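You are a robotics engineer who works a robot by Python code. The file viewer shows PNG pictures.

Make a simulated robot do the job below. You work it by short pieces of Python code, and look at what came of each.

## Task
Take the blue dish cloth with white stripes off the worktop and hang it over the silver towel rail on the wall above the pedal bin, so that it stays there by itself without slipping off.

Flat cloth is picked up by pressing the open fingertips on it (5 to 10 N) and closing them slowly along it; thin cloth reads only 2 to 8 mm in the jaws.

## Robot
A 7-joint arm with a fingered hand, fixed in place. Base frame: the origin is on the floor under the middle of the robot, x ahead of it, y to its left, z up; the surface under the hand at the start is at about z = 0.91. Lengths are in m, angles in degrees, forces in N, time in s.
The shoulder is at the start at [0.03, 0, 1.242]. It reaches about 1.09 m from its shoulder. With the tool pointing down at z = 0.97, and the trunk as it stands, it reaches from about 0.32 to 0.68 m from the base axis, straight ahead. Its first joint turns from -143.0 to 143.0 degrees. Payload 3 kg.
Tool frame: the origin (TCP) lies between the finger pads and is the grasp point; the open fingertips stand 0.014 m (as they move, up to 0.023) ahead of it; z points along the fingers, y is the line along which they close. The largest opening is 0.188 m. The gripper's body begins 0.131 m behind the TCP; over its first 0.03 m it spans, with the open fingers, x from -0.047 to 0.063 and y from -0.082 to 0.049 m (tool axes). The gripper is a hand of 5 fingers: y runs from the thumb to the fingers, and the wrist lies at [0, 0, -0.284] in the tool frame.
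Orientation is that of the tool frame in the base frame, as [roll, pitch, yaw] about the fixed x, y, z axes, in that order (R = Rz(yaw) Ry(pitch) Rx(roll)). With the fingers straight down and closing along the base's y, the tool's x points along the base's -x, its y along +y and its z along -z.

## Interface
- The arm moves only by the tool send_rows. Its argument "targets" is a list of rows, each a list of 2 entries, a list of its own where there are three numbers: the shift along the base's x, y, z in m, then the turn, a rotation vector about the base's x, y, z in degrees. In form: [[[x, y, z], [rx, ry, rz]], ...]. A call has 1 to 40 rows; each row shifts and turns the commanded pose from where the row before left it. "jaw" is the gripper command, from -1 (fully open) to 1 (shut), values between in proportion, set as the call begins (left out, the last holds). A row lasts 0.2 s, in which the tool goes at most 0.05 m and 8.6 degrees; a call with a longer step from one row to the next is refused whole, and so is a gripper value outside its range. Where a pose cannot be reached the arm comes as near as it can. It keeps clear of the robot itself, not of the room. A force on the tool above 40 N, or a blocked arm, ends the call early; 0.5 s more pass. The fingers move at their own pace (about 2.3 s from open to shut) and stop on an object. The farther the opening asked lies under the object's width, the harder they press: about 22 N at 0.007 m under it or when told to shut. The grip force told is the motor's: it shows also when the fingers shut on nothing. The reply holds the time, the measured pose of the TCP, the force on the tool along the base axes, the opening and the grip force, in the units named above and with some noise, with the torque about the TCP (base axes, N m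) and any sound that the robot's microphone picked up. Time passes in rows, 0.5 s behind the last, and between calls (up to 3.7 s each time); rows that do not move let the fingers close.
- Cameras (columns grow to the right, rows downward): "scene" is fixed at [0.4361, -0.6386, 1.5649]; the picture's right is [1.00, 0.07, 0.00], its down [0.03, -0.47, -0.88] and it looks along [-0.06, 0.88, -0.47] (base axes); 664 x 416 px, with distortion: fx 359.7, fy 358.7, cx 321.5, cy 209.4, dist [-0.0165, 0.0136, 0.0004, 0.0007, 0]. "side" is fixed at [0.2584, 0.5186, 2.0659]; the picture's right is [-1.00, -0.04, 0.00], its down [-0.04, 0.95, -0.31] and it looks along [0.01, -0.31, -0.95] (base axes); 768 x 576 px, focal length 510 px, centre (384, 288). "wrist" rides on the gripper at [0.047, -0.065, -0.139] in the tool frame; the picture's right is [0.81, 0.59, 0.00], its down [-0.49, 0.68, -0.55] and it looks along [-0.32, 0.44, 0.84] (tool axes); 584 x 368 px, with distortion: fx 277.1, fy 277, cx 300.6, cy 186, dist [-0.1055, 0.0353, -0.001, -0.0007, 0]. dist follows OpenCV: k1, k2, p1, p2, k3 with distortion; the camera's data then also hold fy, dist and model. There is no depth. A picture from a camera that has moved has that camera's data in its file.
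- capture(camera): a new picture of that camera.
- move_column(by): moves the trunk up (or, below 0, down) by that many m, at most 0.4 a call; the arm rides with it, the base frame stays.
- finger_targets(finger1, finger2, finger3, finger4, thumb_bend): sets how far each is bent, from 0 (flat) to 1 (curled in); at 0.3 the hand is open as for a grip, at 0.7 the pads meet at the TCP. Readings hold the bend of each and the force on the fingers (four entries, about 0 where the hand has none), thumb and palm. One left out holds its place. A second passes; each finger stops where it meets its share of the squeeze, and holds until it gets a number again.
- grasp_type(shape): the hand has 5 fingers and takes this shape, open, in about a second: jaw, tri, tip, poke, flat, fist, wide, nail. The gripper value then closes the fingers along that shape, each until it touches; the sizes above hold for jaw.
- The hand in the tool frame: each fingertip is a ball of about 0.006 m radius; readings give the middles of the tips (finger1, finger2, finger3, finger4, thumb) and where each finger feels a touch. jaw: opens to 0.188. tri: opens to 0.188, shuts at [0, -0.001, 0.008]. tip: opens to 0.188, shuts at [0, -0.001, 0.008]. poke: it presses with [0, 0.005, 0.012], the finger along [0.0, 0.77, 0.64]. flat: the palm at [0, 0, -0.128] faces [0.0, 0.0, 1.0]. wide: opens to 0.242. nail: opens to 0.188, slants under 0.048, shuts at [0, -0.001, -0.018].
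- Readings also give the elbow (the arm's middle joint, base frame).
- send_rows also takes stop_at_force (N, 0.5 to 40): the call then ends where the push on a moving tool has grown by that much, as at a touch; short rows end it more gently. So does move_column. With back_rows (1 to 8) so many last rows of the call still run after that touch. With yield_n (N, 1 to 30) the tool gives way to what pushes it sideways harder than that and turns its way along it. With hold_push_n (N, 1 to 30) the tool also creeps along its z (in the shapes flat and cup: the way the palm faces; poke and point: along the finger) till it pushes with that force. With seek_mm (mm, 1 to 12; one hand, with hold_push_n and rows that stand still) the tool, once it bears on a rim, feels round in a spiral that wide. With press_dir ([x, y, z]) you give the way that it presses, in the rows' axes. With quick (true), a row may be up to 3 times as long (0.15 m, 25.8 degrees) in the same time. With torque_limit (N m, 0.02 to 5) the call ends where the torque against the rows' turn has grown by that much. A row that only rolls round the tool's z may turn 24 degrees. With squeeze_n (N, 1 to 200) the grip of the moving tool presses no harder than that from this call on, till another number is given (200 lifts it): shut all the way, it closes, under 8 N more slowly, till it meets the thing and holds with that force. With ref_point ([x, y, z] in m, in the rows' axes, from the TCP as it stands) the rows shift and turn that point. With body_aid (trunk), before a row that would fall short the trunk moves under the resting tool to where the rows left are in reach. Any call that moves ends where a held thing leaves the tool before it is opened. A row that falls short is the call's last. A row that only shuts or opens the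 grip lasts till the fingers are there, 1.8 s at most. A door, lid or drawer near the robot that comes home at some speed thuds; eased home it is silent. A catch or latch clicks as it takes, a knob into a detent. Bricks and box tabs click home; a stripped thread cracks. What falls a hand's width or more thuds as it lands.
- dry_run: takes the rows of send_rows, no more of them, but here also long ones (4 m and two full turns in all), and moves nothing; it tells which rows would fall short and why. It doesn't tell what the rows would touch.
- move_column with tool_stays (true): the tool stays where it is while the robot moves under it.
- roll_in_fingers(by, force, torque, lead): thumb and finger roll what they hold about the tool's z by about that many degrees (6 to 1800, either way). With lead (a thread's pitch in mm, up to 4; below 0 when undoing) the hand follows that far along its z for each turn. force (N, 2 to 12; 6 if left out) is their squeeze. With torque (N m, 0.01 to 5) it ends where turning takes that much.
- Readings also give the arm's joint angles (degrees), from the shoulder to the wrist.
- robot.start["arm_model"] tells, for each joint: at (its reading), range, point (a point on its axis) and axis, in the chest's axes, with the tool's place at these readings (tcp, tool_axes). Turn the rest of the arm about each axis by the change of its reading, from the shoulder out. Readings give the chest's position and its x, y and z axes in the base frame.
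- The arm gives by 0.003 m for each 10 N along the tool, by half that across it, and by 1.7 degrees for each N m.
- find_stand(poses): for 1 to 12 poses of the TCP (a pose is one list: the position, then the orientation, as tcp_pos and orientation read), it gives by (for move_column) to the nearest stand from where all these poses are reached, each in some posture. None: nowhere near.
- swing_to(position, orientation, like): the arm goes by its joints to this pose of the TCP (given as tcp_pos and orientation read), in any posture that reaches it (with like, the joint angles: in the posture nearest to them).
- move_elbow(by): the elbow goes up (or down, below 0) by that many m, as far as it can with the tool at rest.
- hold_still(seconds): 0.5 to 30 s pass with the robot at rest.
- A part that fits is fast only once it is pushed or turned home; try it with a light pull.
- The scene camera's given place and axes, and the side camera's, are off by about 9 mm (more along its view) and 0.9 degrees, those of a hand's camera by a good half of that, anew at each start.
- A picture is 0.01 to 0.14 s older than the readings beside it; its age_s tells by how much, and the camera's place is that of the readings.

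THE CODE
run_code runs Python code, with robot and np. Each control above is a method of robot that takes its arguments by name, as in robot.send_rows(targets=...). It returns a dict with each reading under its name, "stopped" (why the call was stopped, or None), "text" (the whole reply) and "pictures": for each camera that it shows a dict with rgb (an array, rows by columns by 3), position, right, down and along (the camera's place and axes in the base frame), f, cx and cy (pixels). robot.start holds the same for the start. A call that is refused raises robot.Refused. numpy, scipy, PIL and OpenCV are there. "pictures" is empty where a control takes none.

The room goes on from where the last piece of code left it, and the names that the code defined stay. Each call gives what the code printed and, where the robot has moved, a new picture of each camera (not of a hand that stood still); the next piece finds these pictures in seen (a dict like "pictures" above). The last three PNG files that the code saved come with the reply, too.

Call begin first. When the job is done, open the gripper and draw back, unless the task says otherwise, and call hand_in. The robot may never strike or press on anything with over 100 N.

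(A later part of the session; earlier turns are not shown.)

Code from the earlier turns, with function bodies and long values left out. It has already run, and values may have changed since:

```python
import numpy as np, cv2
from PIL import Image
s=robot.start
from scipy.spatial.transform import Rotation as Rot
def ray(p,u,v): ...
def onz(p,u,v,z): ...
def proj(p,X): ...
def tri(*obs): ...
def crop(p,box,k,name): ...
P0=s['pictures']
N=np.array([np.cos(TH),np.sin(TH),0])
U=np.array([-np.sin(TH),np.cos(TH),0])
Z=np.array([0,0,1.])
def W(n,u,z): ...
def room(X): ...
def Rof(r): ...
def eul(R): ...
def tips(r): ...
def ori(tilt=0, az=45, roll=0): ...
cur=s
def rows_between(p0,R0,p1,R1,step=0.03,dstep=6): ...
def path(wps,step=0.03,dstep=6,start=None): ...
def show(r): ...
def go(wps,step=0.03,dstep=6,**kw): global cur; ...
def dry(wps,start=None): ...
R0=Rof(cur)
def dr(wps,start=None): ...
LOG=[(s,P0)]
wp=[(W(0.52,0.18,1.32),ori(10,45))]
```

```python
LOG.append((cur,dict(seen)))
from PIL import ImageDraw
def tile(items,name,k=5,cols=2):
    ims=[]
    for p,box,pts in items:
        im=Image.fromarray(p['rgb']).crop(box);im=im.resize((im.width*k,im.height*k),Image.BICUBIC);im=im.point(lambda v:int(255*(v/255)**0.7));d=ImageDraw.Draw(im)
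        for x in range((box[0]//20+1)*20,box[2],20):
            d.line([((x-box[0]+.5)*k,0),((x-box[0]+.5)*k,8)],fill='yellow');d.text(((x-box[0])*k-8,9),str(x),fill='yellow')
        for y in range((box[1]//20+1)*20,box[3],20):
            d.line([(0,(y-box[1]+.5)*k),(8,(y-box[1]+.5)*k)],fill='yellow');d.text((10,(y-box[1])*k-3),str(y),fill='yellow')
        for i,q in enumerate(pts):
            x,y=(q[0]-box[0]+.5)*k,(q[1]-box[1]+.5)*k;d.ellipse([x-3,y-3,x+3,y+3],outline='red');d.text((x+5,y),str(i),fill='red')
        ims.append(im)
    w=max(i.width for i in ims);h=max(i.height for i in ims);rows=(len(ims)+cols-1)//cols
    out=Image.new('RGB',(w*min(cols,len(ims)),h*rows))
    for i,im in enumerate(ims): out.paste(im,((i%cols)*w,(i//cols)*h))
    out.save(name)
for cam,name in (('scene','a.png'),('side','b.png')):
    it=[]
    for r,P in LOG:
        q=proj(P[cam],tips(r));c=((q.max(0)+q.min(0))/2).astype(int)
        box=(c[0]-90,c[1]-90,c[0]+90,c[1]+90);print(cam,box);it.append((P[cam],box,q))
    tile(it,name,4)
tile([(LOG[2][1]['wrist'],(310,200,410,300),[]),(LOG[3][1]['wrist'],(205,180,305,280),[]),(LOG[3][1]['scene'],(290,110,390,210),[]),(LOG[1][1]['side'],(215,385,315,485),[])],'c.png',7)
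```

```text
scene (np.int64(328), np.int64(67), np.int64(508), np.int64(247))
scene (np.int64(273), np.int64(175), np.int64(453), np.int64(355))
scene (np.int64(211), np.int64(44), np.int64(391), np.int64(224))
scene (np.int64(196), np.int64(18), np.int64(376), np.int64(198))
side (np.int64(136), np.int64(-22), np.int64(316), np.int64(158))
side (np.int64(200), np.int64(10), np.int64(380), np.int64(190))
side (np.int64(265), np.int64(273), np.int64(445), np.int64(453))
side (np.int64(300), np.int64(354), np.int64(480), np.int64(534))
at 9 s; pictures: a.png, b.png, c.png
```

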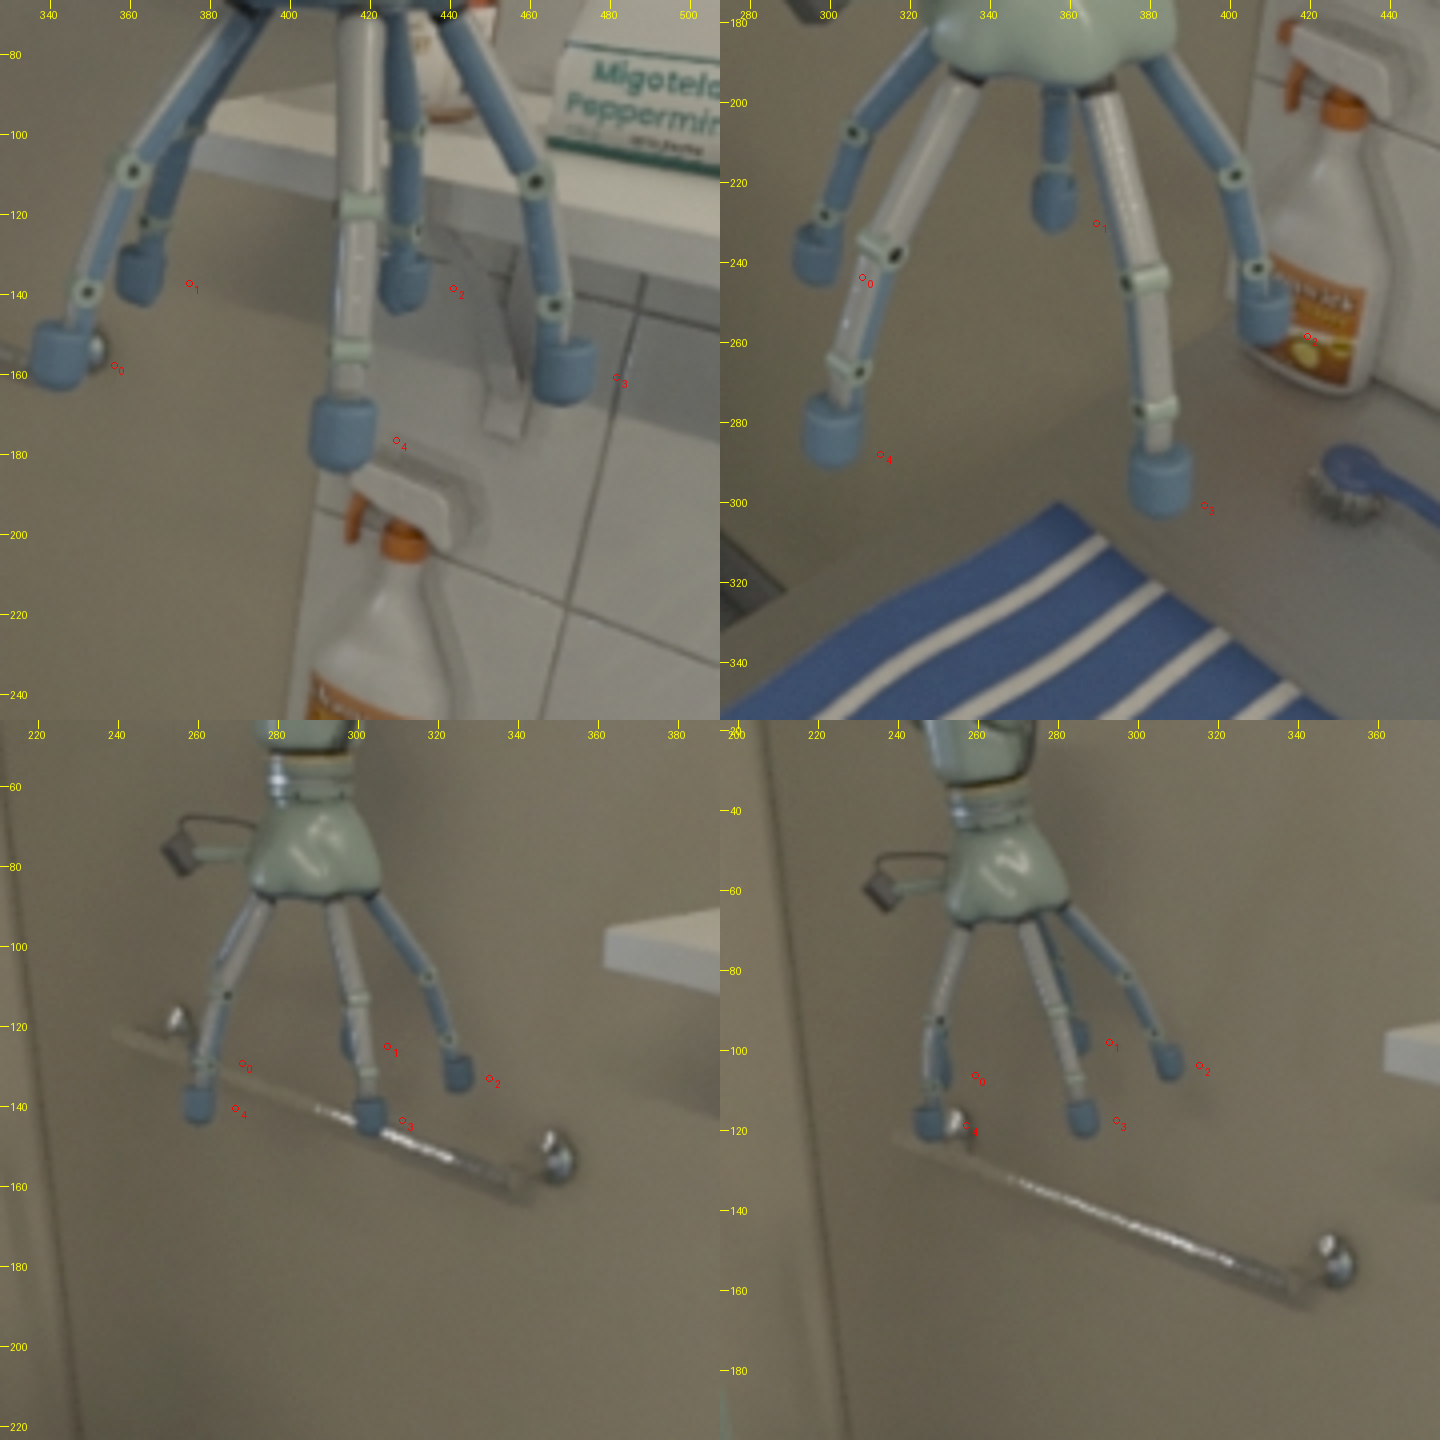

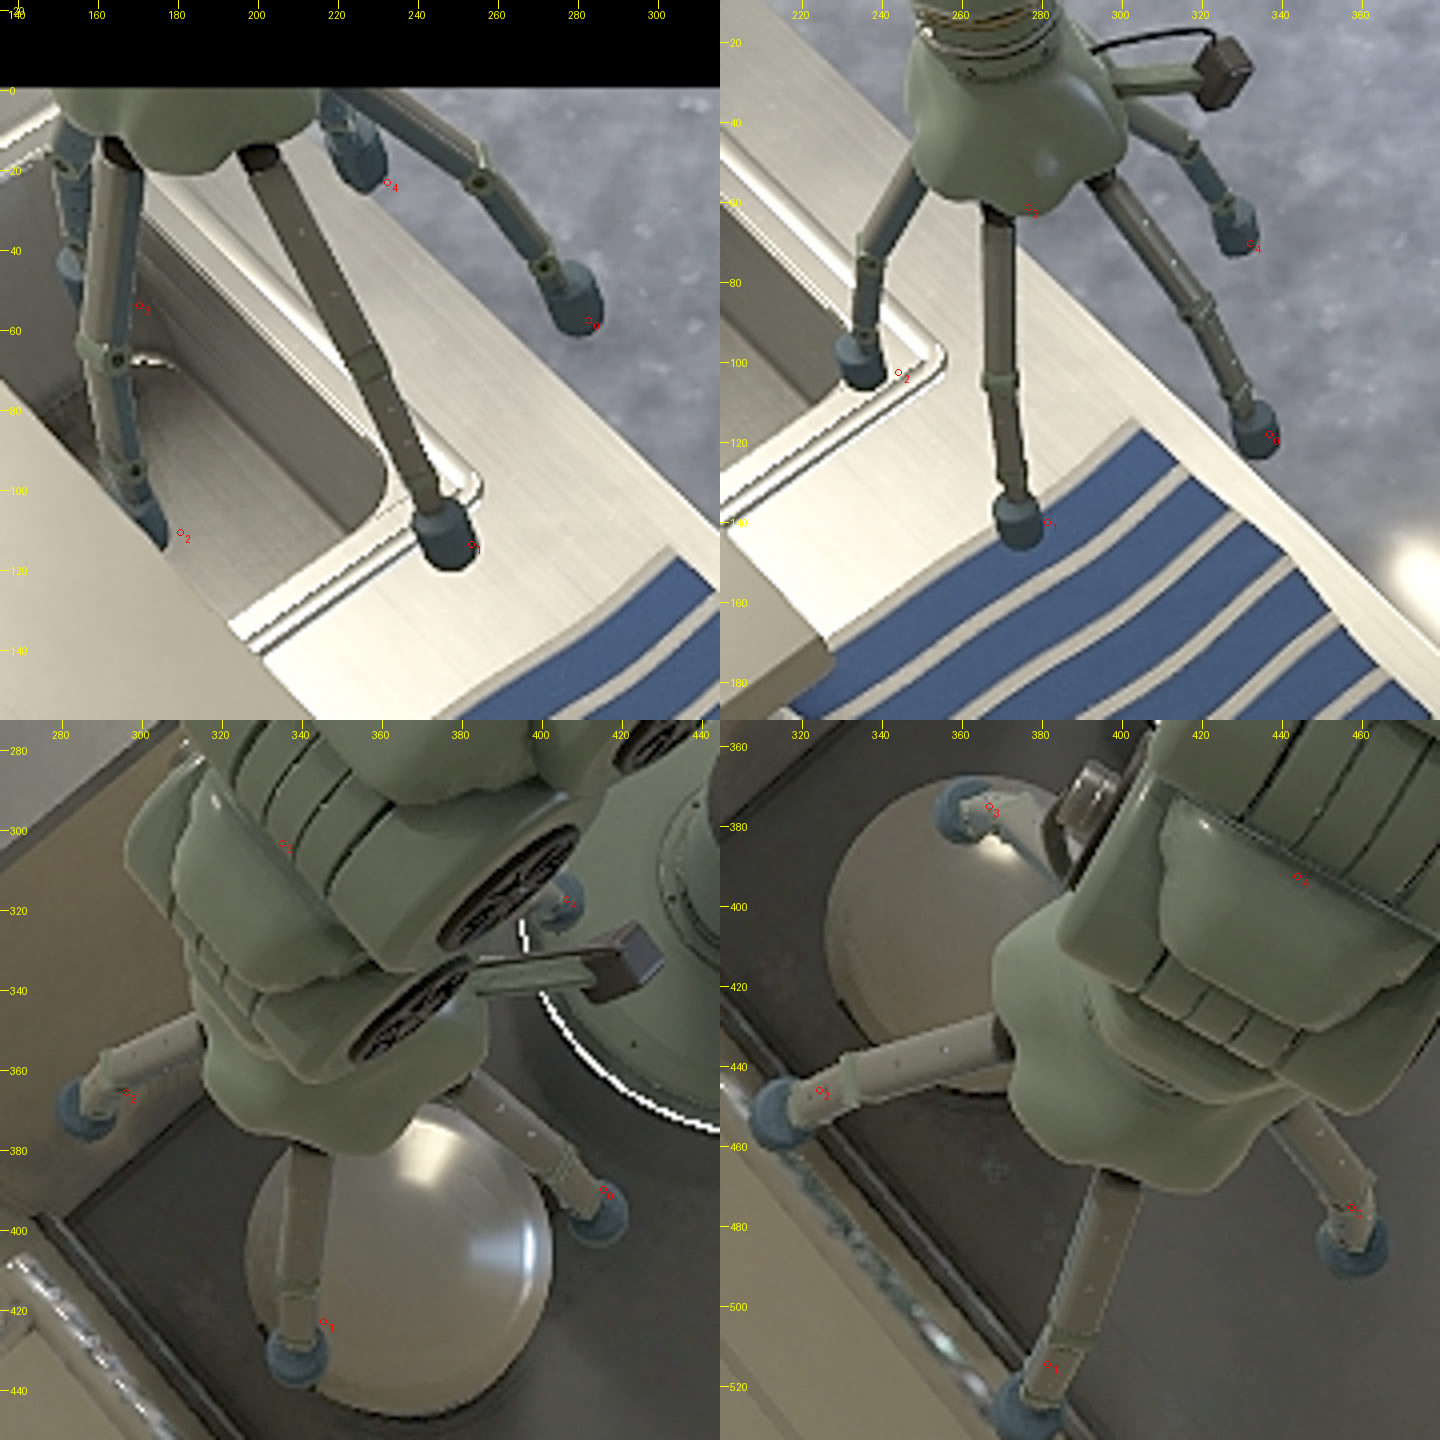

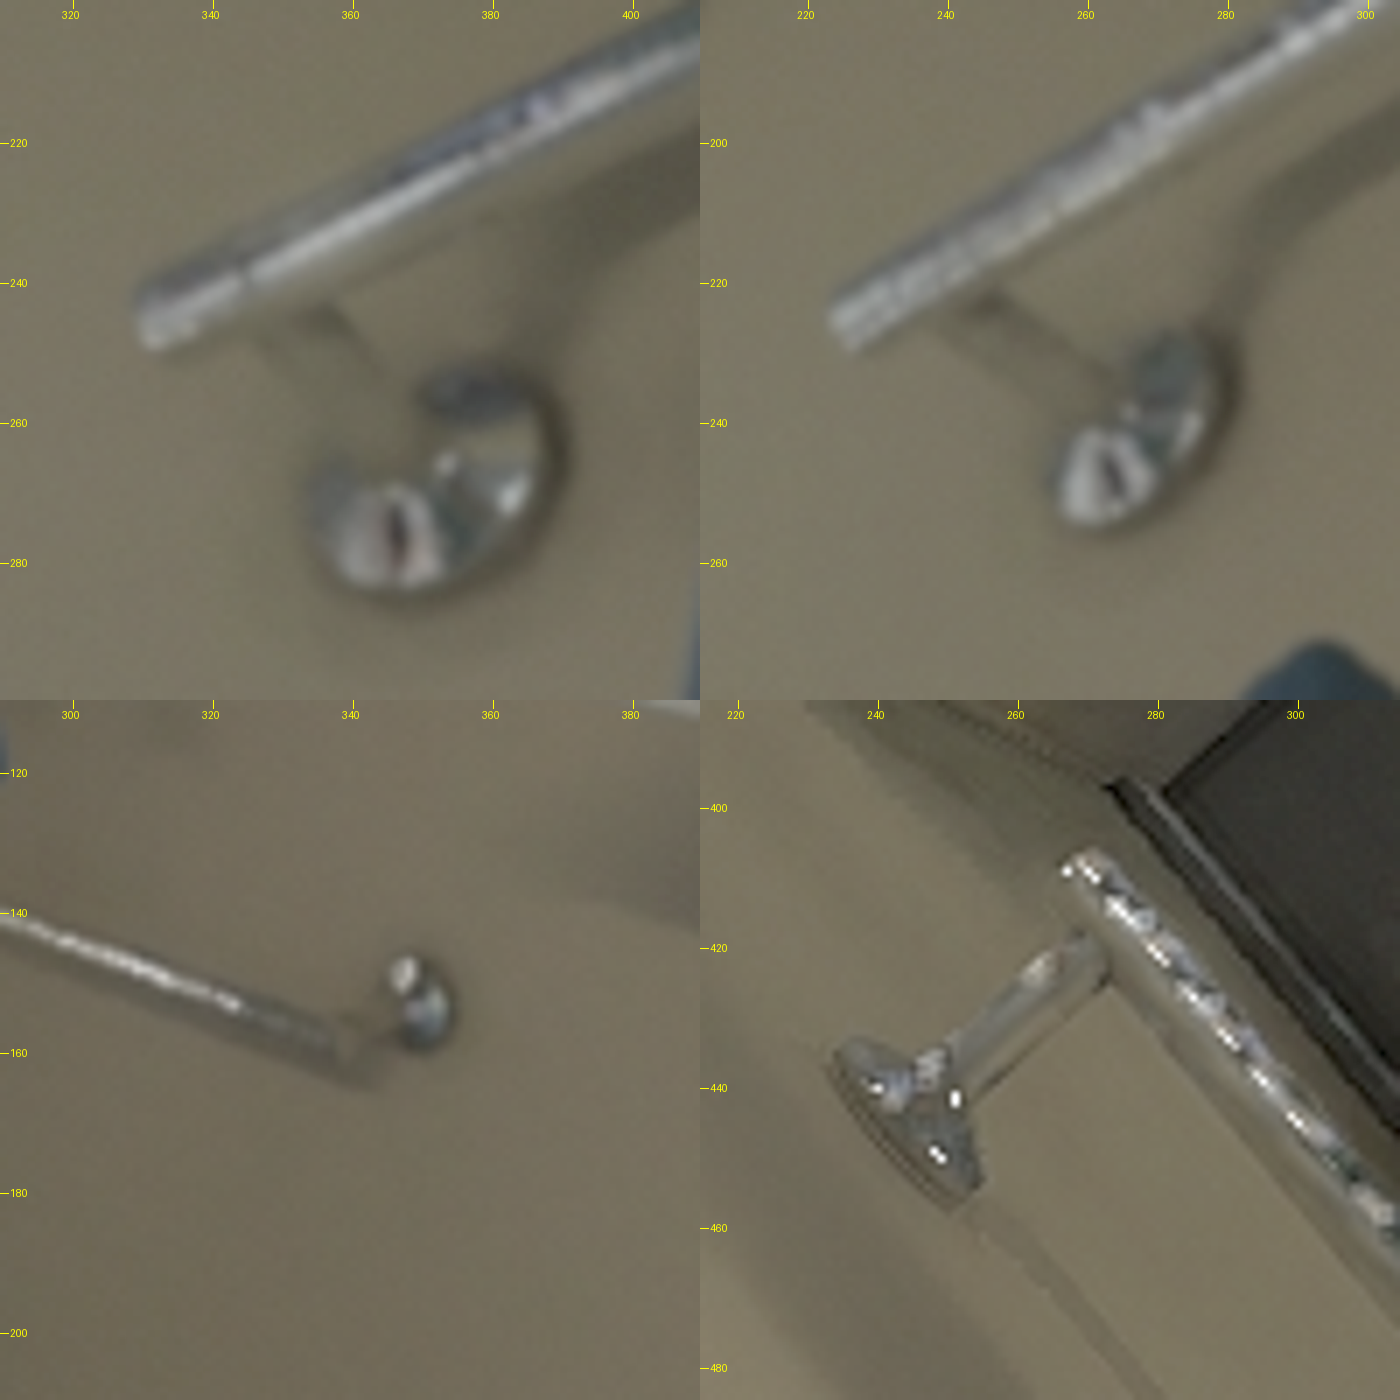

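```python
from scipy.optimize import least_squares
def adj(p,d,cam):
    R=np.array([p['right'],p['down'],p['along']],float)
    q=dict(p);R2=Rot.from_rotvec(d[3:6],degrees=True).as_matrix()@R
    q['right'],q['down'],q['along']=R2;q['position']=np.array(p['position'])+R.T@np.array(d[:3]);return q
tobs=[]
def addt(cam,i,box,off,dd):
    for f,(x,y) in dd.items(): tobs.append((cam,i,f,box[0]+(x-off[0])/4-.5,box[1]+(y-off[1])/4-.5))
addt('scene',0,(328,67),(0,0),{0:(60,356),1:(141,274),2:(405,283),3:(565,371),4:(343,433)})
addt('scene',1,(273,175),(720,0),{0:(817,255),1:(1054,202),2:(1263,315),3:(1160,481),4:(833,431)})
addt('scene',2,(211,44),(0,720),{2:(458,1073),3:(370,1116),4:(198,1104)})
addt('scene',3,(196,18),(720,720),{2:(1168,1062),3:(1083,1118),4:(929,1123)})
addt('side',0,(136,-22),(0,0),{0:(575,298),1:(445,535)})
addt('side',1,(200,10),(720,0),{0:(1255,428),1:(1017,521),2:(861,361),4:(1235,226)})
addt('side',2,(265,273),(0,720),{0:(597,1213),1:(297,1356),2:(86,1109),4:(555,903)})
addt('side',3,(300,354),(720,720),{0:(1353,1245),1:(1028,1410),2:(783,1116),3:(966,810)})
pobs={'end':[('wrist',2,331,245),('wrist',3,225,226),('scene',0,342.5,162.5),('side',0,268,409)],
'mount':[('wrist',2,372.5,268),('wrist',3,269,241),('scene',0,350.5,153),('side',0,243,445)],
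'A':[('scene',0,357.5,300),('side',0,283,262),('wrist',0,353.5,108),('wrist',1,426,125)],
'D':[('scene',0,461,374),('wrist',0,218,86.5),('wrist',1,288,206)],
'C':[('side',0,303.5,114),('wrist',1,176,79)],
'B':[('scene',0,261.5,361.5),('side',0,378,189)],
'wt':[('scene',0,235,358),('side',0,401,195)],
'shelf':[('scene',0,361.5,96),('side',0,227,171)]}
names=list(pobs);ci={'scene':0,'side':1,'wrist':2}
x0=np.r_[np.zeros(20),np.concatenate([tri(*[(LOG[i][1][c],u,v) for c,i,u,v in pobs[k]])[0] for k in names])]
def res(x):
    o=[]
    for cam,i,f,u,v in tobs:
        r,P=LOG[i];t=np.array(r['fingertips'][f]);rad=np.r_[t[:2],0];rad/=np.linalg.norm(rad)
        X=np.array(r['tcp_pos'])+Rof(r).apply(t+x[18]*rad+x[19]*Z)
        o+=list(proj(adj(P[cam],x[6*ci[cam]:],cam),X)[0]-[u,v])
    for j,k in enumerate(names):
        for cam,i,u,v in pobs[k]:
            o+=list((proj(adj(LOG[i][1][cam],x[6*ci[cam]:],cam),x[20+3*j:23+3*j])[0]-[u,v])/(1.5 if cam=='wrist' else 1))
    o+=list(x[:18]/np.array([.009,.009,.015,.9,.9,.9]*2+[.004,.004,.006,.5,.5,.5]))
    return np.array(o)
sol=least_squares(res,x0,x_scale=np.r_[[.01,.01,.01,1,1,1]*3,[.01]*(len(x0)-18)]);xs=sol.x
print(xs[:18].reshape(3,6),xs[18:20],np.sqrt((sol.fun**2).mean()));print(np.round(sol.fun,1))
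PT={k:xs[20+3*j:23+3*j] for j,k in enumerate(names)}
for k in names: print(k,PT[k],room(PT[k]))
def C(P,cam): return adj(P[cam],xs[6*ci[cam]:],cam)
zr=PT['end'][2]
for cam,i,u,v in [('side',0,406.4,575.5),('wrist',3,583,5),('wrist',3,482,67),('wrist',3,430,99),('wrist',2,583,116),('wrist',2,513,156),('scene',0,238,121),('scene',0,255.5,119.5)]:
    print(cam,room(onz(C(LOG[i][1],cam),u,v,zr)))
for uv in [(207,357),(401,195),(300,95)]: print(room(onz(C(P0,'side'),*uv,0.91)))
```

```text
[[ 0.0052 -0.0033 -0.0211  0.0474 -1.0713  0.0933]
 [ 0.0012 -0.0049  0.0112 -0.0896 -0.4252  0.1481]
 [ 0.0013 -0.0032 -0.0005 -0.2897 -0.4302 -0.2871]] [ 0.004 -0.011] 0.4842829055719064
[ 0.3 -0.2 -0.1  0.2  0.2 -0.5 -0.  -0.3 -0.4 -0.4  0.3  0.5  0.3  0.3
  0.5 -0.2 -0.3  0.2 -0.2  0.2  0.7 -0.   0.4 -0.1  0.3 -0.3  0.6 -0.1
  0.3 -0.   0.3 -0.2 -0.8  0.3  0.   0.6  0.3  0.1  0.5 -0.2  0.3  0.
  0.5  0.  -0.1  0.2  0.  -0.   0.2 -0.   0.6 -0.   0.3 -0.9 -0.1  0.3
  0.1 -0.2  0.3  0.2 -0.4 -0.2  1.1 -1.  -1.8 -1.  -1.6 -0.8 -0.1  0.6
 -0.7  0.2 -0.7  0.8  0.1  0.7  0.4  0.4 -0.1 -0.3 -0.2  0.1  0.7 -0.5
 -0.3  0.2 -0.   0.2 -0.1  0.4 -0.1 -0.   0.  -0.1 -0.3 -0.  -0.3  0.1
  0.4  0.   0.4 -0.1 -0.7  0.2 -0.4 -0.1  0.6 -0.4 -1.4  0.1 -1.2  0.1
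  0.1 -0.5  0.7 -0.1 -0.5  0.2  0.3 -0.8 -0.1 -0.6 -0.9 -0.6]
end [0.454  0.4404 1.1653] [ 0.6325 -0.0096  1.1653]
mount [0.4846 0.5029 1.1701] [0.6982 0.0129 1.1701]
A [0.5098 0.0764 0.9113] [ 0.4145 -0.3065  0.9113]
D [ 0.72   -0.1355  0.9091] [ 0.4134 -0.6049  0.9091]
C [ 0.4962 -0.3357  0.9248] [ 0.1135 -0.5883  0.9248]
B [ 0.2913 -0.1301  0.9116] [ 0.114  -0.298   0.9116]
wt [ 0.2307 -0.1196  0.9055] [ 0.0785 -0.2477  0.9055]
shelf [0.4887 0.1401 1.4282] [ 0.4446 -0.2465  1.4282]
side [0.631  0.3361 1.1653]
wrist [0.6393 0.4675 1.1653]
wrist [0.6373 0.365  1.1653]
wrist [0.6364 0.3021 1.1653]
wrist [0.6375 0.2791 1.1653]
wrist [0.6413 0.2102 1.1653]
scene [0.6442 0.6476 1.1653]
scene [0.7177 0.6199 1.1653]
[ 0.6863 -0.2431  0.91  ]
[ 0.0812 -0.2467  0.91  ]
[ 0.0756 -0.6513  0.91  ]
at 9 s; pictures: none, as the robot has not moved
```

```python
ZR=[[[0,0,0],[0,0,0]]]
for j in (-0.5,0,0.25,0.5,0.75,0.9,1):
    cur=robot.send_rows(targets=ZR*3,jaw=j);print(j,cur['width'],cur['grasp_force'],cur['bend'],cur['fingertips'])
print(cur['text'])
```

```text
-0.5 0.1376 0.0 [0.4, 0.4, 0.4, 0.4, 0.41] [[0.0729, -0.024, 0.0072], [0.0442, 0.0615, 0.008], [-0.0447, 0.0617, 0.0083], [-0.0732, -0.0239, 0.0081], [0.0, -0.0772, 0.0079]]
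0 0.0933 0.0 [0.5, 0.5, 0.5, 0.5, 0.5] [[0.0501, -0.0164, 0.0084], [0.0316, 0.0431, 0.0076], [-0.0307, 0.0434, 0.0078], [-0.0511, -0.0158, 0.008], [-0.0008, -0.0531, 0.0073]]
0.25 0.0696 0.0 [0.55, 0.55, 0.55, 0.55, 0.55] [[0.0392, -0.0125, 0.0082], [0.0236, 0.0341, 0.0077], [-0.0239, 0.0341, 0.0079], [-0.0392, -0.0129, 0.008], [0.0002, -0.0411, 0.0081]]
0.5 0.0476 0.0 [0.6, 0.6, 0.6, 0.6, 0.6] [[0.0283, -0.0089, 0.0069], [0.0173, 0.024, 0.0068], [-0.0168, 0.0248, 0.0074], [-0.0281, -0.0088, 0.007], [0.0, -0.0305, 0.0067]]
0.75 0.0226 0.1 [0.65, 0.65, 0.65, 0.65, 0.65] [[0.0168, -0.0067, 0.0078], [0.0099, 0.0149, 0.0064], [-0.0102, 0.014, 0.0076], [-0.017, -0.0053, 0.0069], [-0.0002, -0.0182, 0.0074]]
0.9 0.0091 0.1 [0.68, 0.68, 0.68, 0.68, 0.68] [[0.0104, -0.0035, 0.0067], [0.0061, 0.0073, 0.008], [-0.0066, 0.0078, 0.0083], [-0.01, -0.0025, 0.008], [0.0002, -0.0113, 0.0064]]
1 0.0001 21.9 [0.7, 0.7, 0.7, 0.7, 0.7] [[0.0056, -0.0016, 0.0084], [0.0029, 0.0034, 0.0092], [-0.0036, 0.0044, 0.008], [-0.006, -0.0013, 0.0082], [0.0001, -0.0032, 0.0069]]
clock: 19.7
tcp_pos: [0.242, 0.4945, 1.3186]
orientation: [170.1, -0.5, 134.9]
contact_force: [-0.5, -0.1, -0.2]
mean force: [-0.22, -0.07, 0.2]
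moment: [-0.01, 0.0, -0.01]
width: 0.0001
grasp_force: 21.9
shape: jaw
bend: [0.7, 0.7, 0.7, 0.7, 0.7]
finger forces: [0.0, 0.0, 0.0, 0.1, 0.0, 0.0]
fingertips: [[0.0056, -0.0016, 0.0084], [0.0029, 0.0034, 0.0092], [-0.0036, 0.0044, 0.008], [-0.006, -0.0013, 0.0082], [0.0001, -0.0032, 0.0069]]
joint angles: [-29.7, 8.9, -24.3, 10.7, 39.8, 29.3, 18.6]
elbow: [0.1119, 0.2742, 1.6515]
joints allow a turn about the tool's z of: [150.0, -210.0]
trunk travel left (down, up): [-0.35, 0.14]
chest position: [0.0007, 0.0, 1.3272]
chest axes: [[1.0, 0.0, 0.0], [0.0, 1.0, 0.0], [0.0, 0.0, 1.0]]
at 20 s; pictures: scene, wrist, side
```

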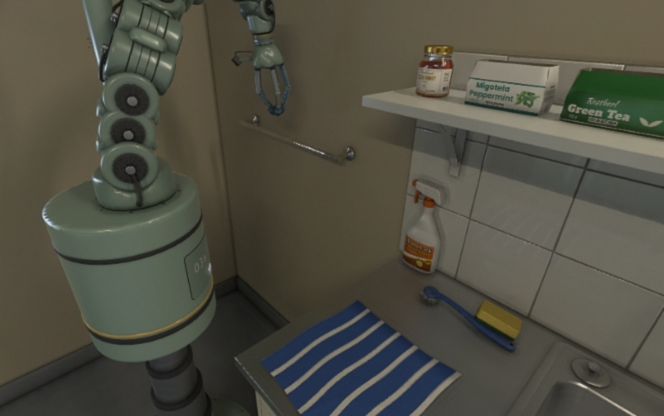

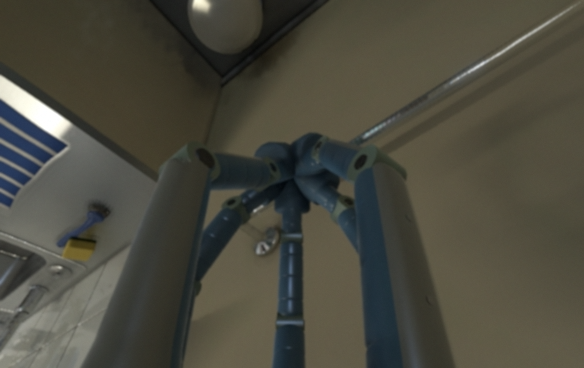

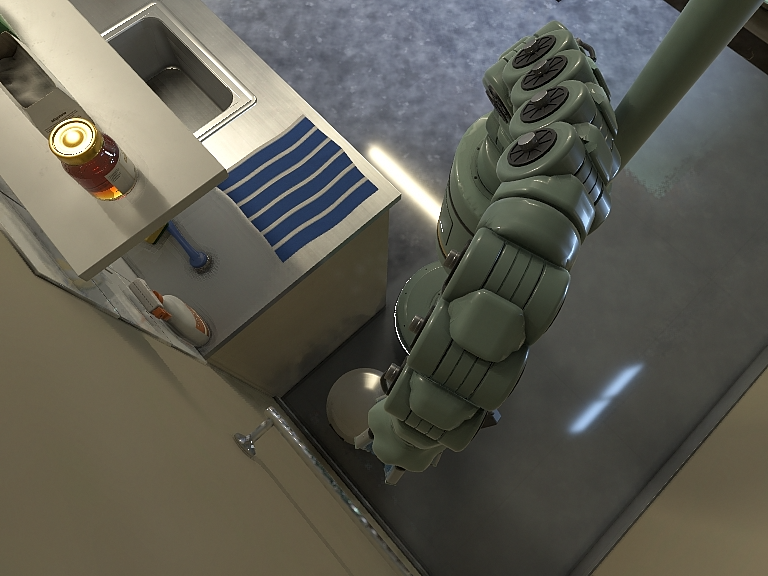

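```python
for u in (0.2,0.25,0.3):
  for t in (25,32,40):
    print(u,t,end=' ')
    dr([(W(0.55,u,1.46),ori(20,45)),(W(0.67,u,1.47),ori(t,45)),(W(0.67,u,1.25),ori(t,45)),(W(0.6,u,1.22),ori(t-5,45)),(W(0.57,u,1.08),ori(20,45)),(W(0.50,u,1.1),ori(10,45))])
back=[(W(0.48,0.05,1.27),ori(0,45)),(W(0.39,-0.08,1.25),ori(0,45)),(W(0.30,-0.26,1.22),ori(0,45)),(W(0.175,-0.445,1.08),ori(0,45))]
dr(back)
```

```text
0.2 25 would fall short: row 2, 3 (row 2: joint 6 at its end (1 is at the shoulder); short by 0.06 m and 3.0 degrees; another posture of the arm reaches the last pose; with body_aid the robot looks for a place from which the rows are in reach)
0.2 32 every row is in reach
0.2 40 every row is in reach
0.25 25 would fall short: row 2, 3 (row 2: joint 6 at its end (1 is at the shoulder); short by 0.099 m and 4.0 degrees; another posture of the arm reaches the last pose; with body_aid the robot looks for a place from which the rows are in reach)
0.25 32 would fall short: row 2 (row 2: joint 6 at its end (1 is at the shoulder); short by 0.052 m and 5.0 degrees; another posture of the arm reaches the last pose; with body_aid the robot looks for a place from which the rows are in reach)
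0.25 40 would fall short: row 4 (row 4: the arm would meet the robot's body; short by 0.009 m and 1.0 degrees; another posture of the arm reaches the last pose; with body_aid the robot looks for a place from which the rows are in reach)
0.3 25 would fall short: row 1, 2, 3 (row 1: the arm would meet the robot's body; short by 0.024 m and 1.0 degrees; another posture of the arm reaches the last pose; with body_aid the robot looks for a place from which the rows are in reach)
0.3 32 would fall short: row 1, 2, 3 (row 1: the arm would meet the robot's body; short by 0.024 m and 1.0 degrees; another posture of the arm reaches the last pose; with body_aid the robot looks for a place from which the rows are in reach)
0.3 40 would fall short: row 1, 2 (row 1: the arm would meet the robot's body; short by 0.024 m and 1.0 degrees; another posture of the arm reaches the last pose; with body_aid the robot looks for a place from which the rows are in reach)
every row is in reach
at 20 s; pictures: scene, wrist, side
```

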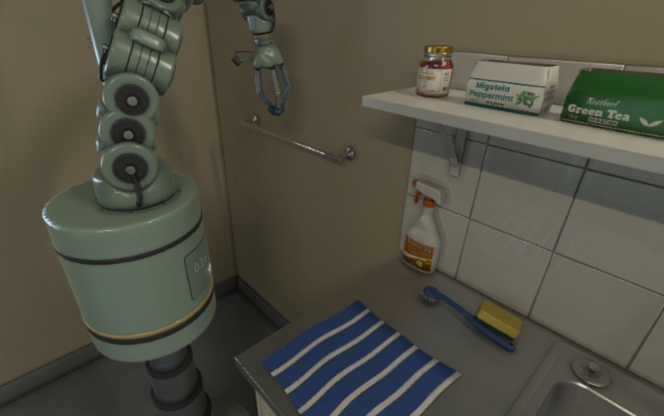

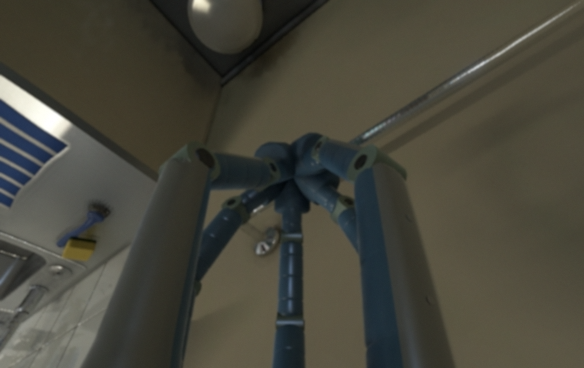

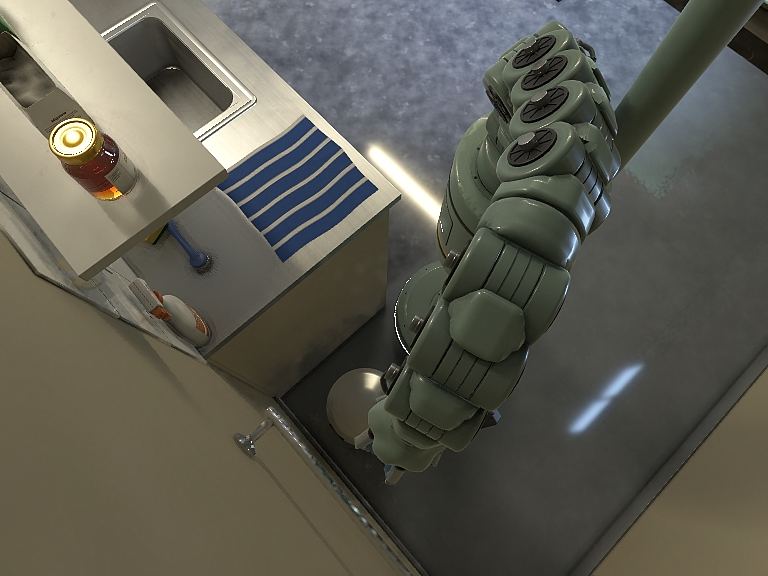

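```python
go(back,jaw=0.1)
```

```text
t 25.7 room [ 0.1741 -0.4441  1.0787] ori [-180.0, 0.0, 134.9] F [0.4, 1.1, 0.6] w 0.0844 g 0.0 j [25.0, 14.1, 0.1, 24.8, -0.2, 12.9, -69.9] chest 1.3275 stop None
at 26 s; pictures: scene, wrist, side
```

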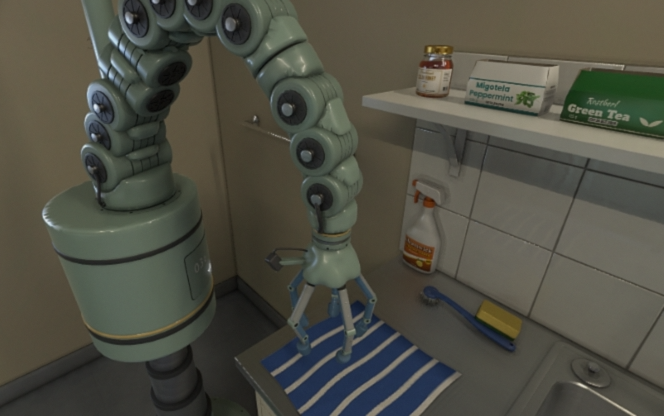

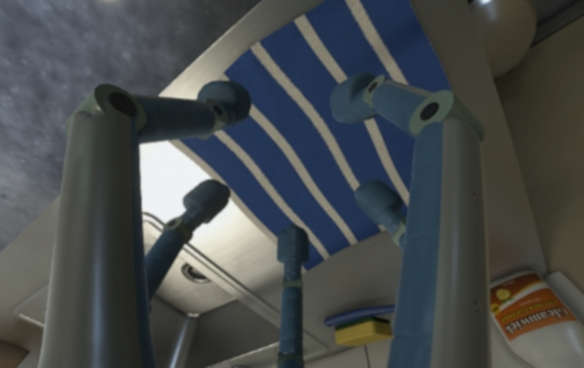

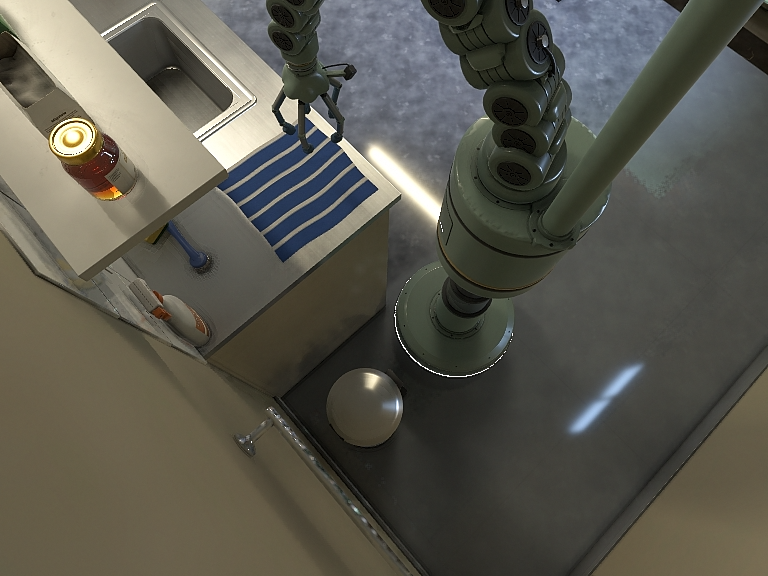

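```python
def rect(p,n0=0.03,n1=0.5,u0=-0.68,u1=-0.2,z=0.912,res=0.001,marks=()):
    ns=np.arange(n1,n0,-res);us=np.arange(u1,u0,-res);UU,NN=np.meshgrid(us,ns)
    X=NN.reshape(-1,1)*N+UU.reshape(-1,1)*U+z*Z
    q=proj(p,X).reshape(len(ns),len(us),2).astype(np.float32)
    im=Image.fromarray(cv2.remap(p['rgb'],q[...,0],q[...,1],cv2.INTER_CUBIC));d=ImageDraw.Draw(im)
    for n in np.arange(np.ceil(n0/.05)*.05,n1,.05): y=(n1-n)/res;d.line([(0,y),(10,y)],fill='red');d.text((12,y-5),'%.2f'%n,fill='red')
    for u in np.arange(np.ceil(u0/.05)*.05,u1,.05): x=(u1-u)/res;d.line([(x,0),(x,10)],fill='red');d.text((x-12,12),'%.2f'%u,fill='red')
    for m in marks: x,y=(u1-m[1])/res,(n1-m[0])/res;d.ellipse([x-6,y-6,x+6,y+6],outline='lime')
    return np.array(im)
mk=[room(t) for t in tips(cur)]
Image.fromarray(np.hstack([rect(C(seen,'wrist'),marks=mk),rect(C(P0,'side'),marks=mk),rect(C(P0,'scene'),marks=mk)])).save('a.png')
```

```text
at 26 s; pictures: a.png
```

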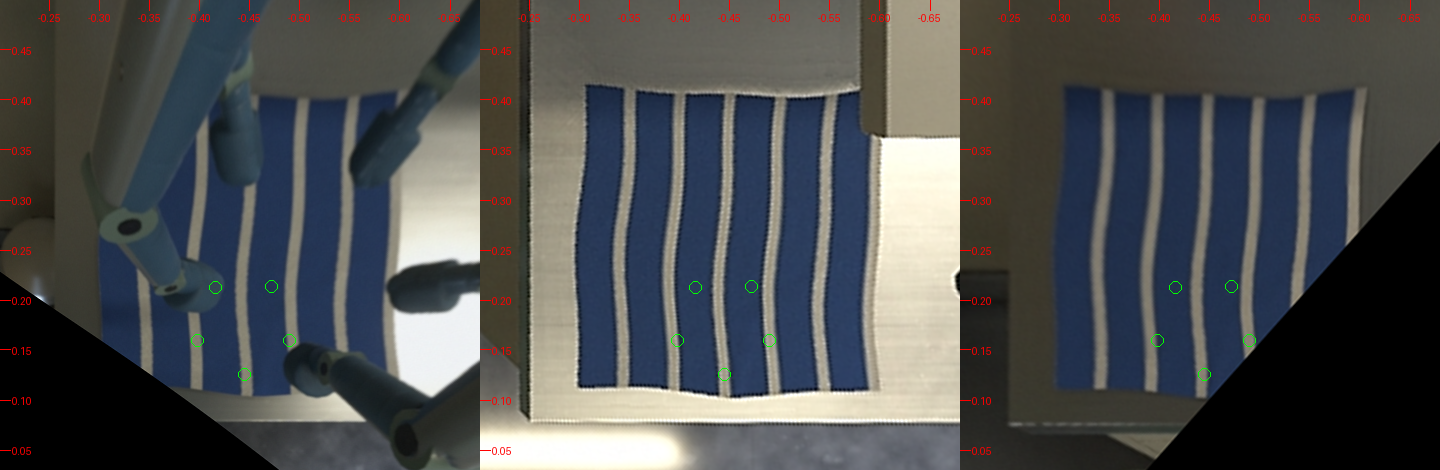

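```python
go([(W(0.165,-0.447,0.95),ori(0,45))],jaw=0.2)
cur=robot.send_rows(targets=[[[0,0,-0.002],[0,0,0]]]*20,stop_at_force=4);print(cur['text'])
```

```text
t 27.1 room [ 0.1633 -0.4475  0.95  ] ori [-180.0, 0.0, 134.9] F [-0.8, -0.5, 0.5] w 0.0739 g 0.1 j [25.9, 20.4, 0.8, 24.2, -2.1, 7.4, -70.3] chest 1.3275 stop None
clock: 30.5
tcp_pos: [0.4336, -0.1974, 0.9249]
orientation: [-180.0, 0.1, 134.9]
contact_force: [-0.2, 0.2, 1.7]
moment: [0.02, 0.03, -0.01]
width: 0.074
grasp_force: 0.0
shape: jaw
bend: [0.54, 0.54, 0.54, 0.54, 0.54]
finger forces: [0.0, 0.0, 0.0, 0.1, 0.0, 0.1]
fingertips: [[0.0414, -0.0143, 0.0085], [0.0267, 0.0354, 0.0082], [-0.0253, 0.0353, 0.0083], [-0.0424, -0.0139, 0.0079], [-0.0001, -0.0441, 0.0077]]
joint angles: [25.5, 21.6, 0.8, 23.8, -2.2, 6.6, -69.9]
elbow: [0.3756, -0.1734, 1.4384]
joints allow a turn about the tool's z of: [260.0, -120.0]
trunk travel left (down, up): [-0.35, 0.14]
chest position: [0.0005, -0.0007, 1.3275]
chest axes: [[1.0, 0.0, 0.0], [0.0, 1.0, 0.0], [0.0, 0.0, 1.0]]
stopped in row 14: the force on the tool changed by as much as was asked; the commanded pose now lies on the row's line, as far along as the tool got
at 31 s; pictures: scene, wrist, side
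```

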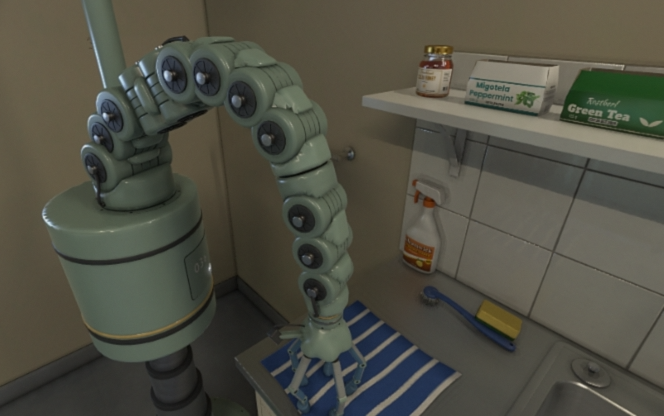

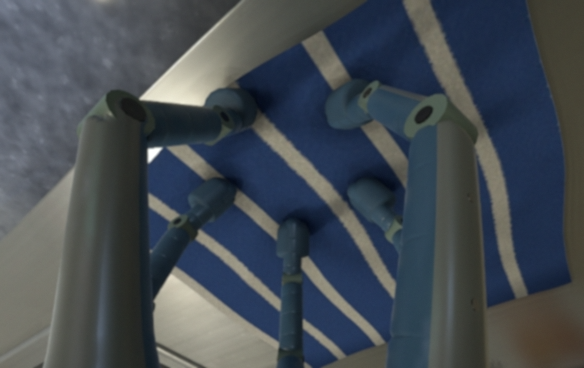

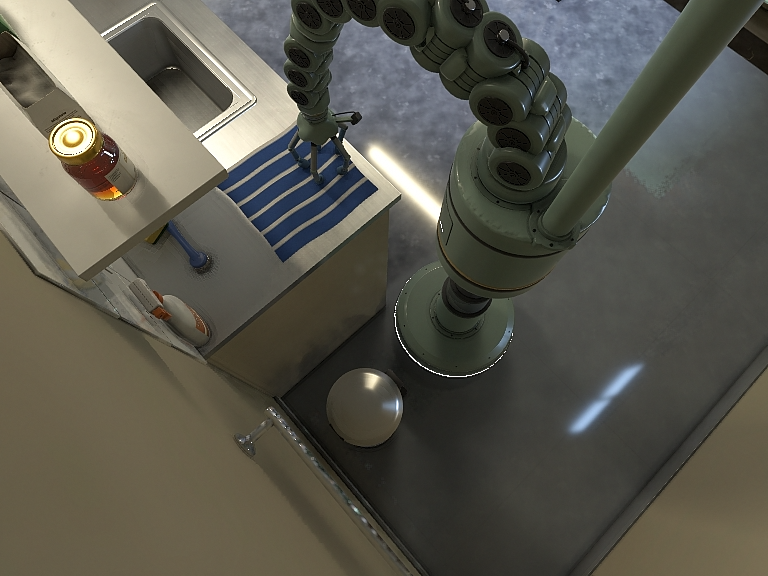

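```python
cur=robot.send_rows(targets=ZR*6,hold_push_n=7);show(cur);print(cur['finger forces'])
for j in (0.35,0.5,0.65):
    cur=robot.send_rows(targets=ZR*3,hold_push_n=7,jaw=j);show(cur);print(cur['finger forces'])
```

```text
t 31.9 room [ 0.1671 -0.4463  0.9246] ori [-180.0, 0.1, 134.9] F [-1.0, 0.5, 5.1] w 0.0745 g 0.1 j [25.4, 21.7, 0.9, 23.7, -2.2, 6.6, -70.0] chest 1.3275 stop None
[0.0, 0.0, 0.0, 0.1, 0.0, 0.0]
t 33.1 room [ 0.1661 -0.4465  0.9234] ori [-180.0, 0.1, 134.9] F [0.0, 0.7, -0.3] w 0.0351 g 4.2 j [25.4, 21.8, 0.8, 23.7, -2.2, 6.6, -69.9] chest 1.3275 stop None
[0.0, 0.0, 0.0, 0.0, 0.0, 0.0]
t 34.9 room [ 0.166  -0.4461  0.9223] ori [-179.9, 0.1, 134.9] F [0.2, -0.6, 1.2] w 0.0393 g 2.7 j [25.4, 21.8, 0.8, 23.7, -2.2, 6.5, -69.8] chest 1.3274 stop None
[0.1, 0.0, 0.0, 0.0, 0.0, 0.0]
t 37.2 room [ 0.166  -0.4457  0.9236] ori [180.0, 0.1, 135.0] F [1.3, -0.4, 9.4] w 0.0231 g 0.4 j [25.4, 21.8, 0.8, 23.7, -2.3, 6.5, -69.8] chest 1.3275 stop None
[0.0, 0.0, 0.1, 0.1, 0.0, 0.0]
at 37 s; pictures: scene, wrist, side
```

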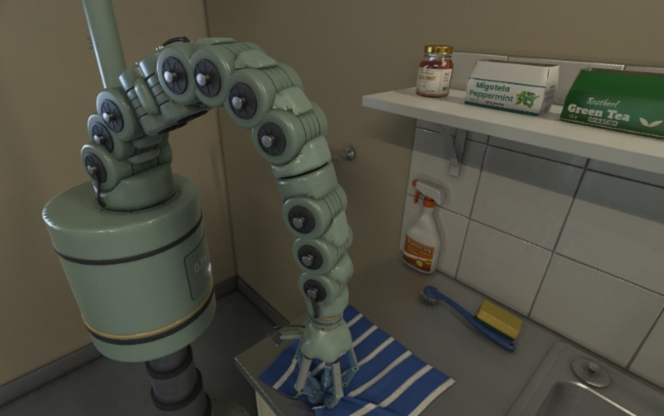

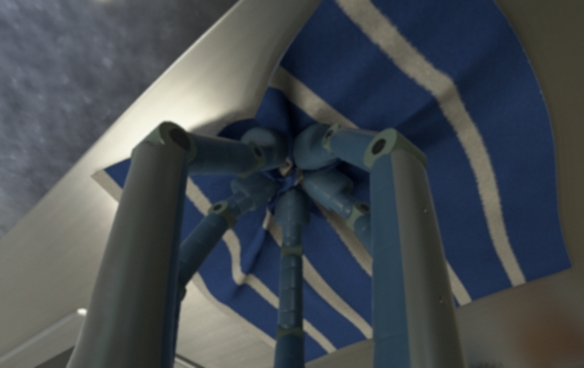

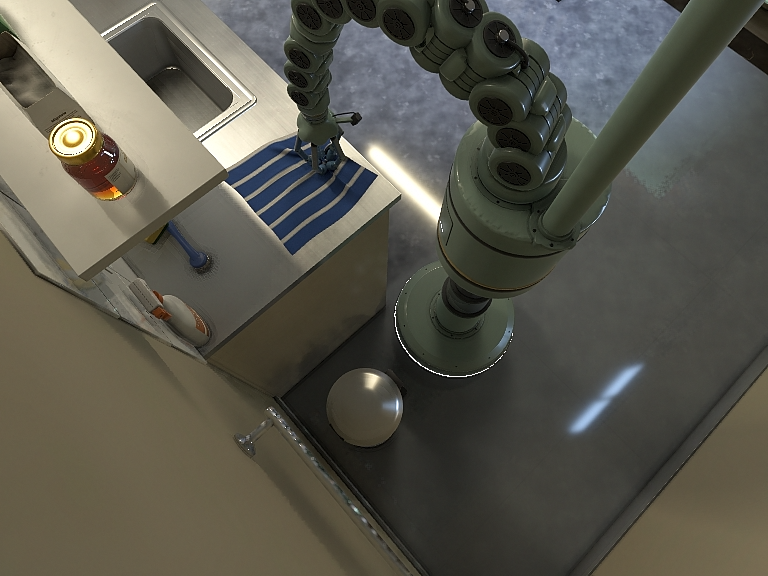

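```python
cur=robot.send_rows(targets=ZR*6,hold_push_n=7,jaw=1);show(cur);print(cur['finger forces'],cur['fingertips'])
p=np.array(cur['tcp_pos'])
go([(p+W(0.01,0,0.06),None)],step=0.008);print(cur['finger forces'],cur['fingertips'])
```

```text
t 38.8 room [ 0.1663 -0.4446  0.9221] ori [180.0, 0.1, 135.0] F [1.1, 0.5, 7.2] w 0.0183 g 21.8 j [25.4, 21.8, 0.9, 23.7, -2.3, 6.5, -69.8] chest 1.3275 stop None
[0.0, 0.1, 0.0, 0.1, 0.1, 0.1] [[0.0078, -0.0026, 0.0036], [0.0046, 0.0056, 0.0041], [-0.0061, 0.008, 0.0056], [-0.0086, -0.0034, 0.0046], [0.0004, -0.0102, 0.005]]
t 40.8 room [ 0.1757 -0.4443  0.9797] ori [180.0, 0.1, 135.0] F [-0.8, 0.1, -0.5] w 0.0184 g 22.1 j [24.3, 18.8, 0.8, 24.5, -2.1, 8.5, -68.6] chest 1.3275 stop None
[0.1, 0.0, 0.0, 0.1, 0.0, 0.0] [[0.0071, -0.0029, 0.0043], [0.0046, 0.0056, 0.0041], [-0.0061, 0.008, 0.0056], [-0.0086, -0.0034, 0.0046], [0.0004, -0.0102, 0.005]]
at 41 s; pictures: scene, wrist, side
```

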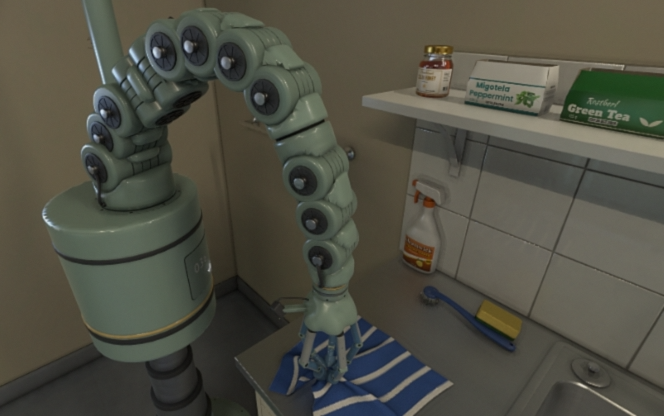

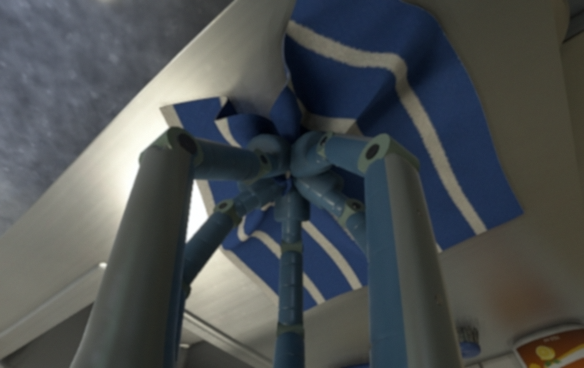

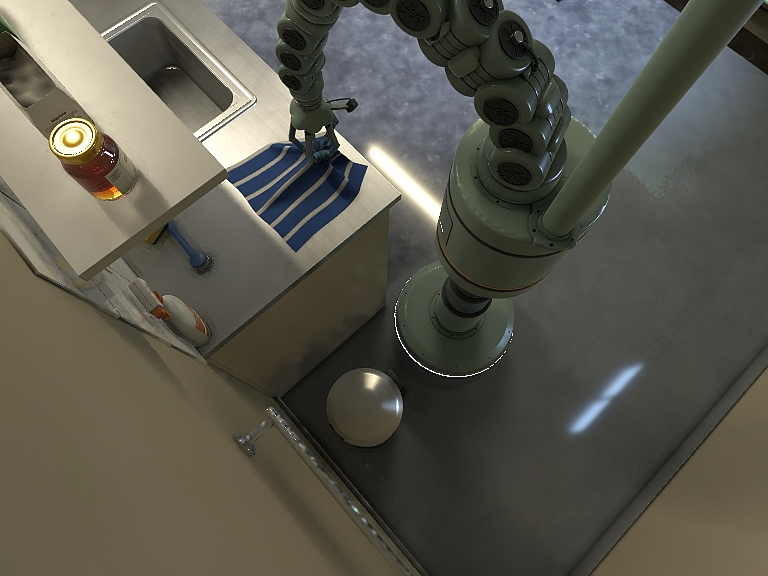

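```python
go([(W(0.22,-0.445,1.10),ori(0,45)),(W(0.25,-0.445,1.27),ori(0,45))],step=0.012)
cur=robot.hold_still(seconds=1.5);show(cur)
```

```text
t 46.3 room [ 0.2516 -0.447   1.2699] ori [180.0, 0.0, 135.0] F [0.3, 0.3, -0.6] w 0.0183 g 22.1 j [17.0, 10.8, -0.3, 17.2, 0.4, 26.2, -61.7] chest 1.3275 stop None
t 48.1 room [ 0.2514 -0.4472  1.2697] ori [180.0, 0.0, 135.0] F [-0.4, 0.0, -0.4] w 0.0183 g 21.9 j [17.0, 10.8, -0.3, 17.2, 0.4, 26.3, -61.7] chest 1.3275 stop None
at 48 s; pictures: scene, wrist, side
```

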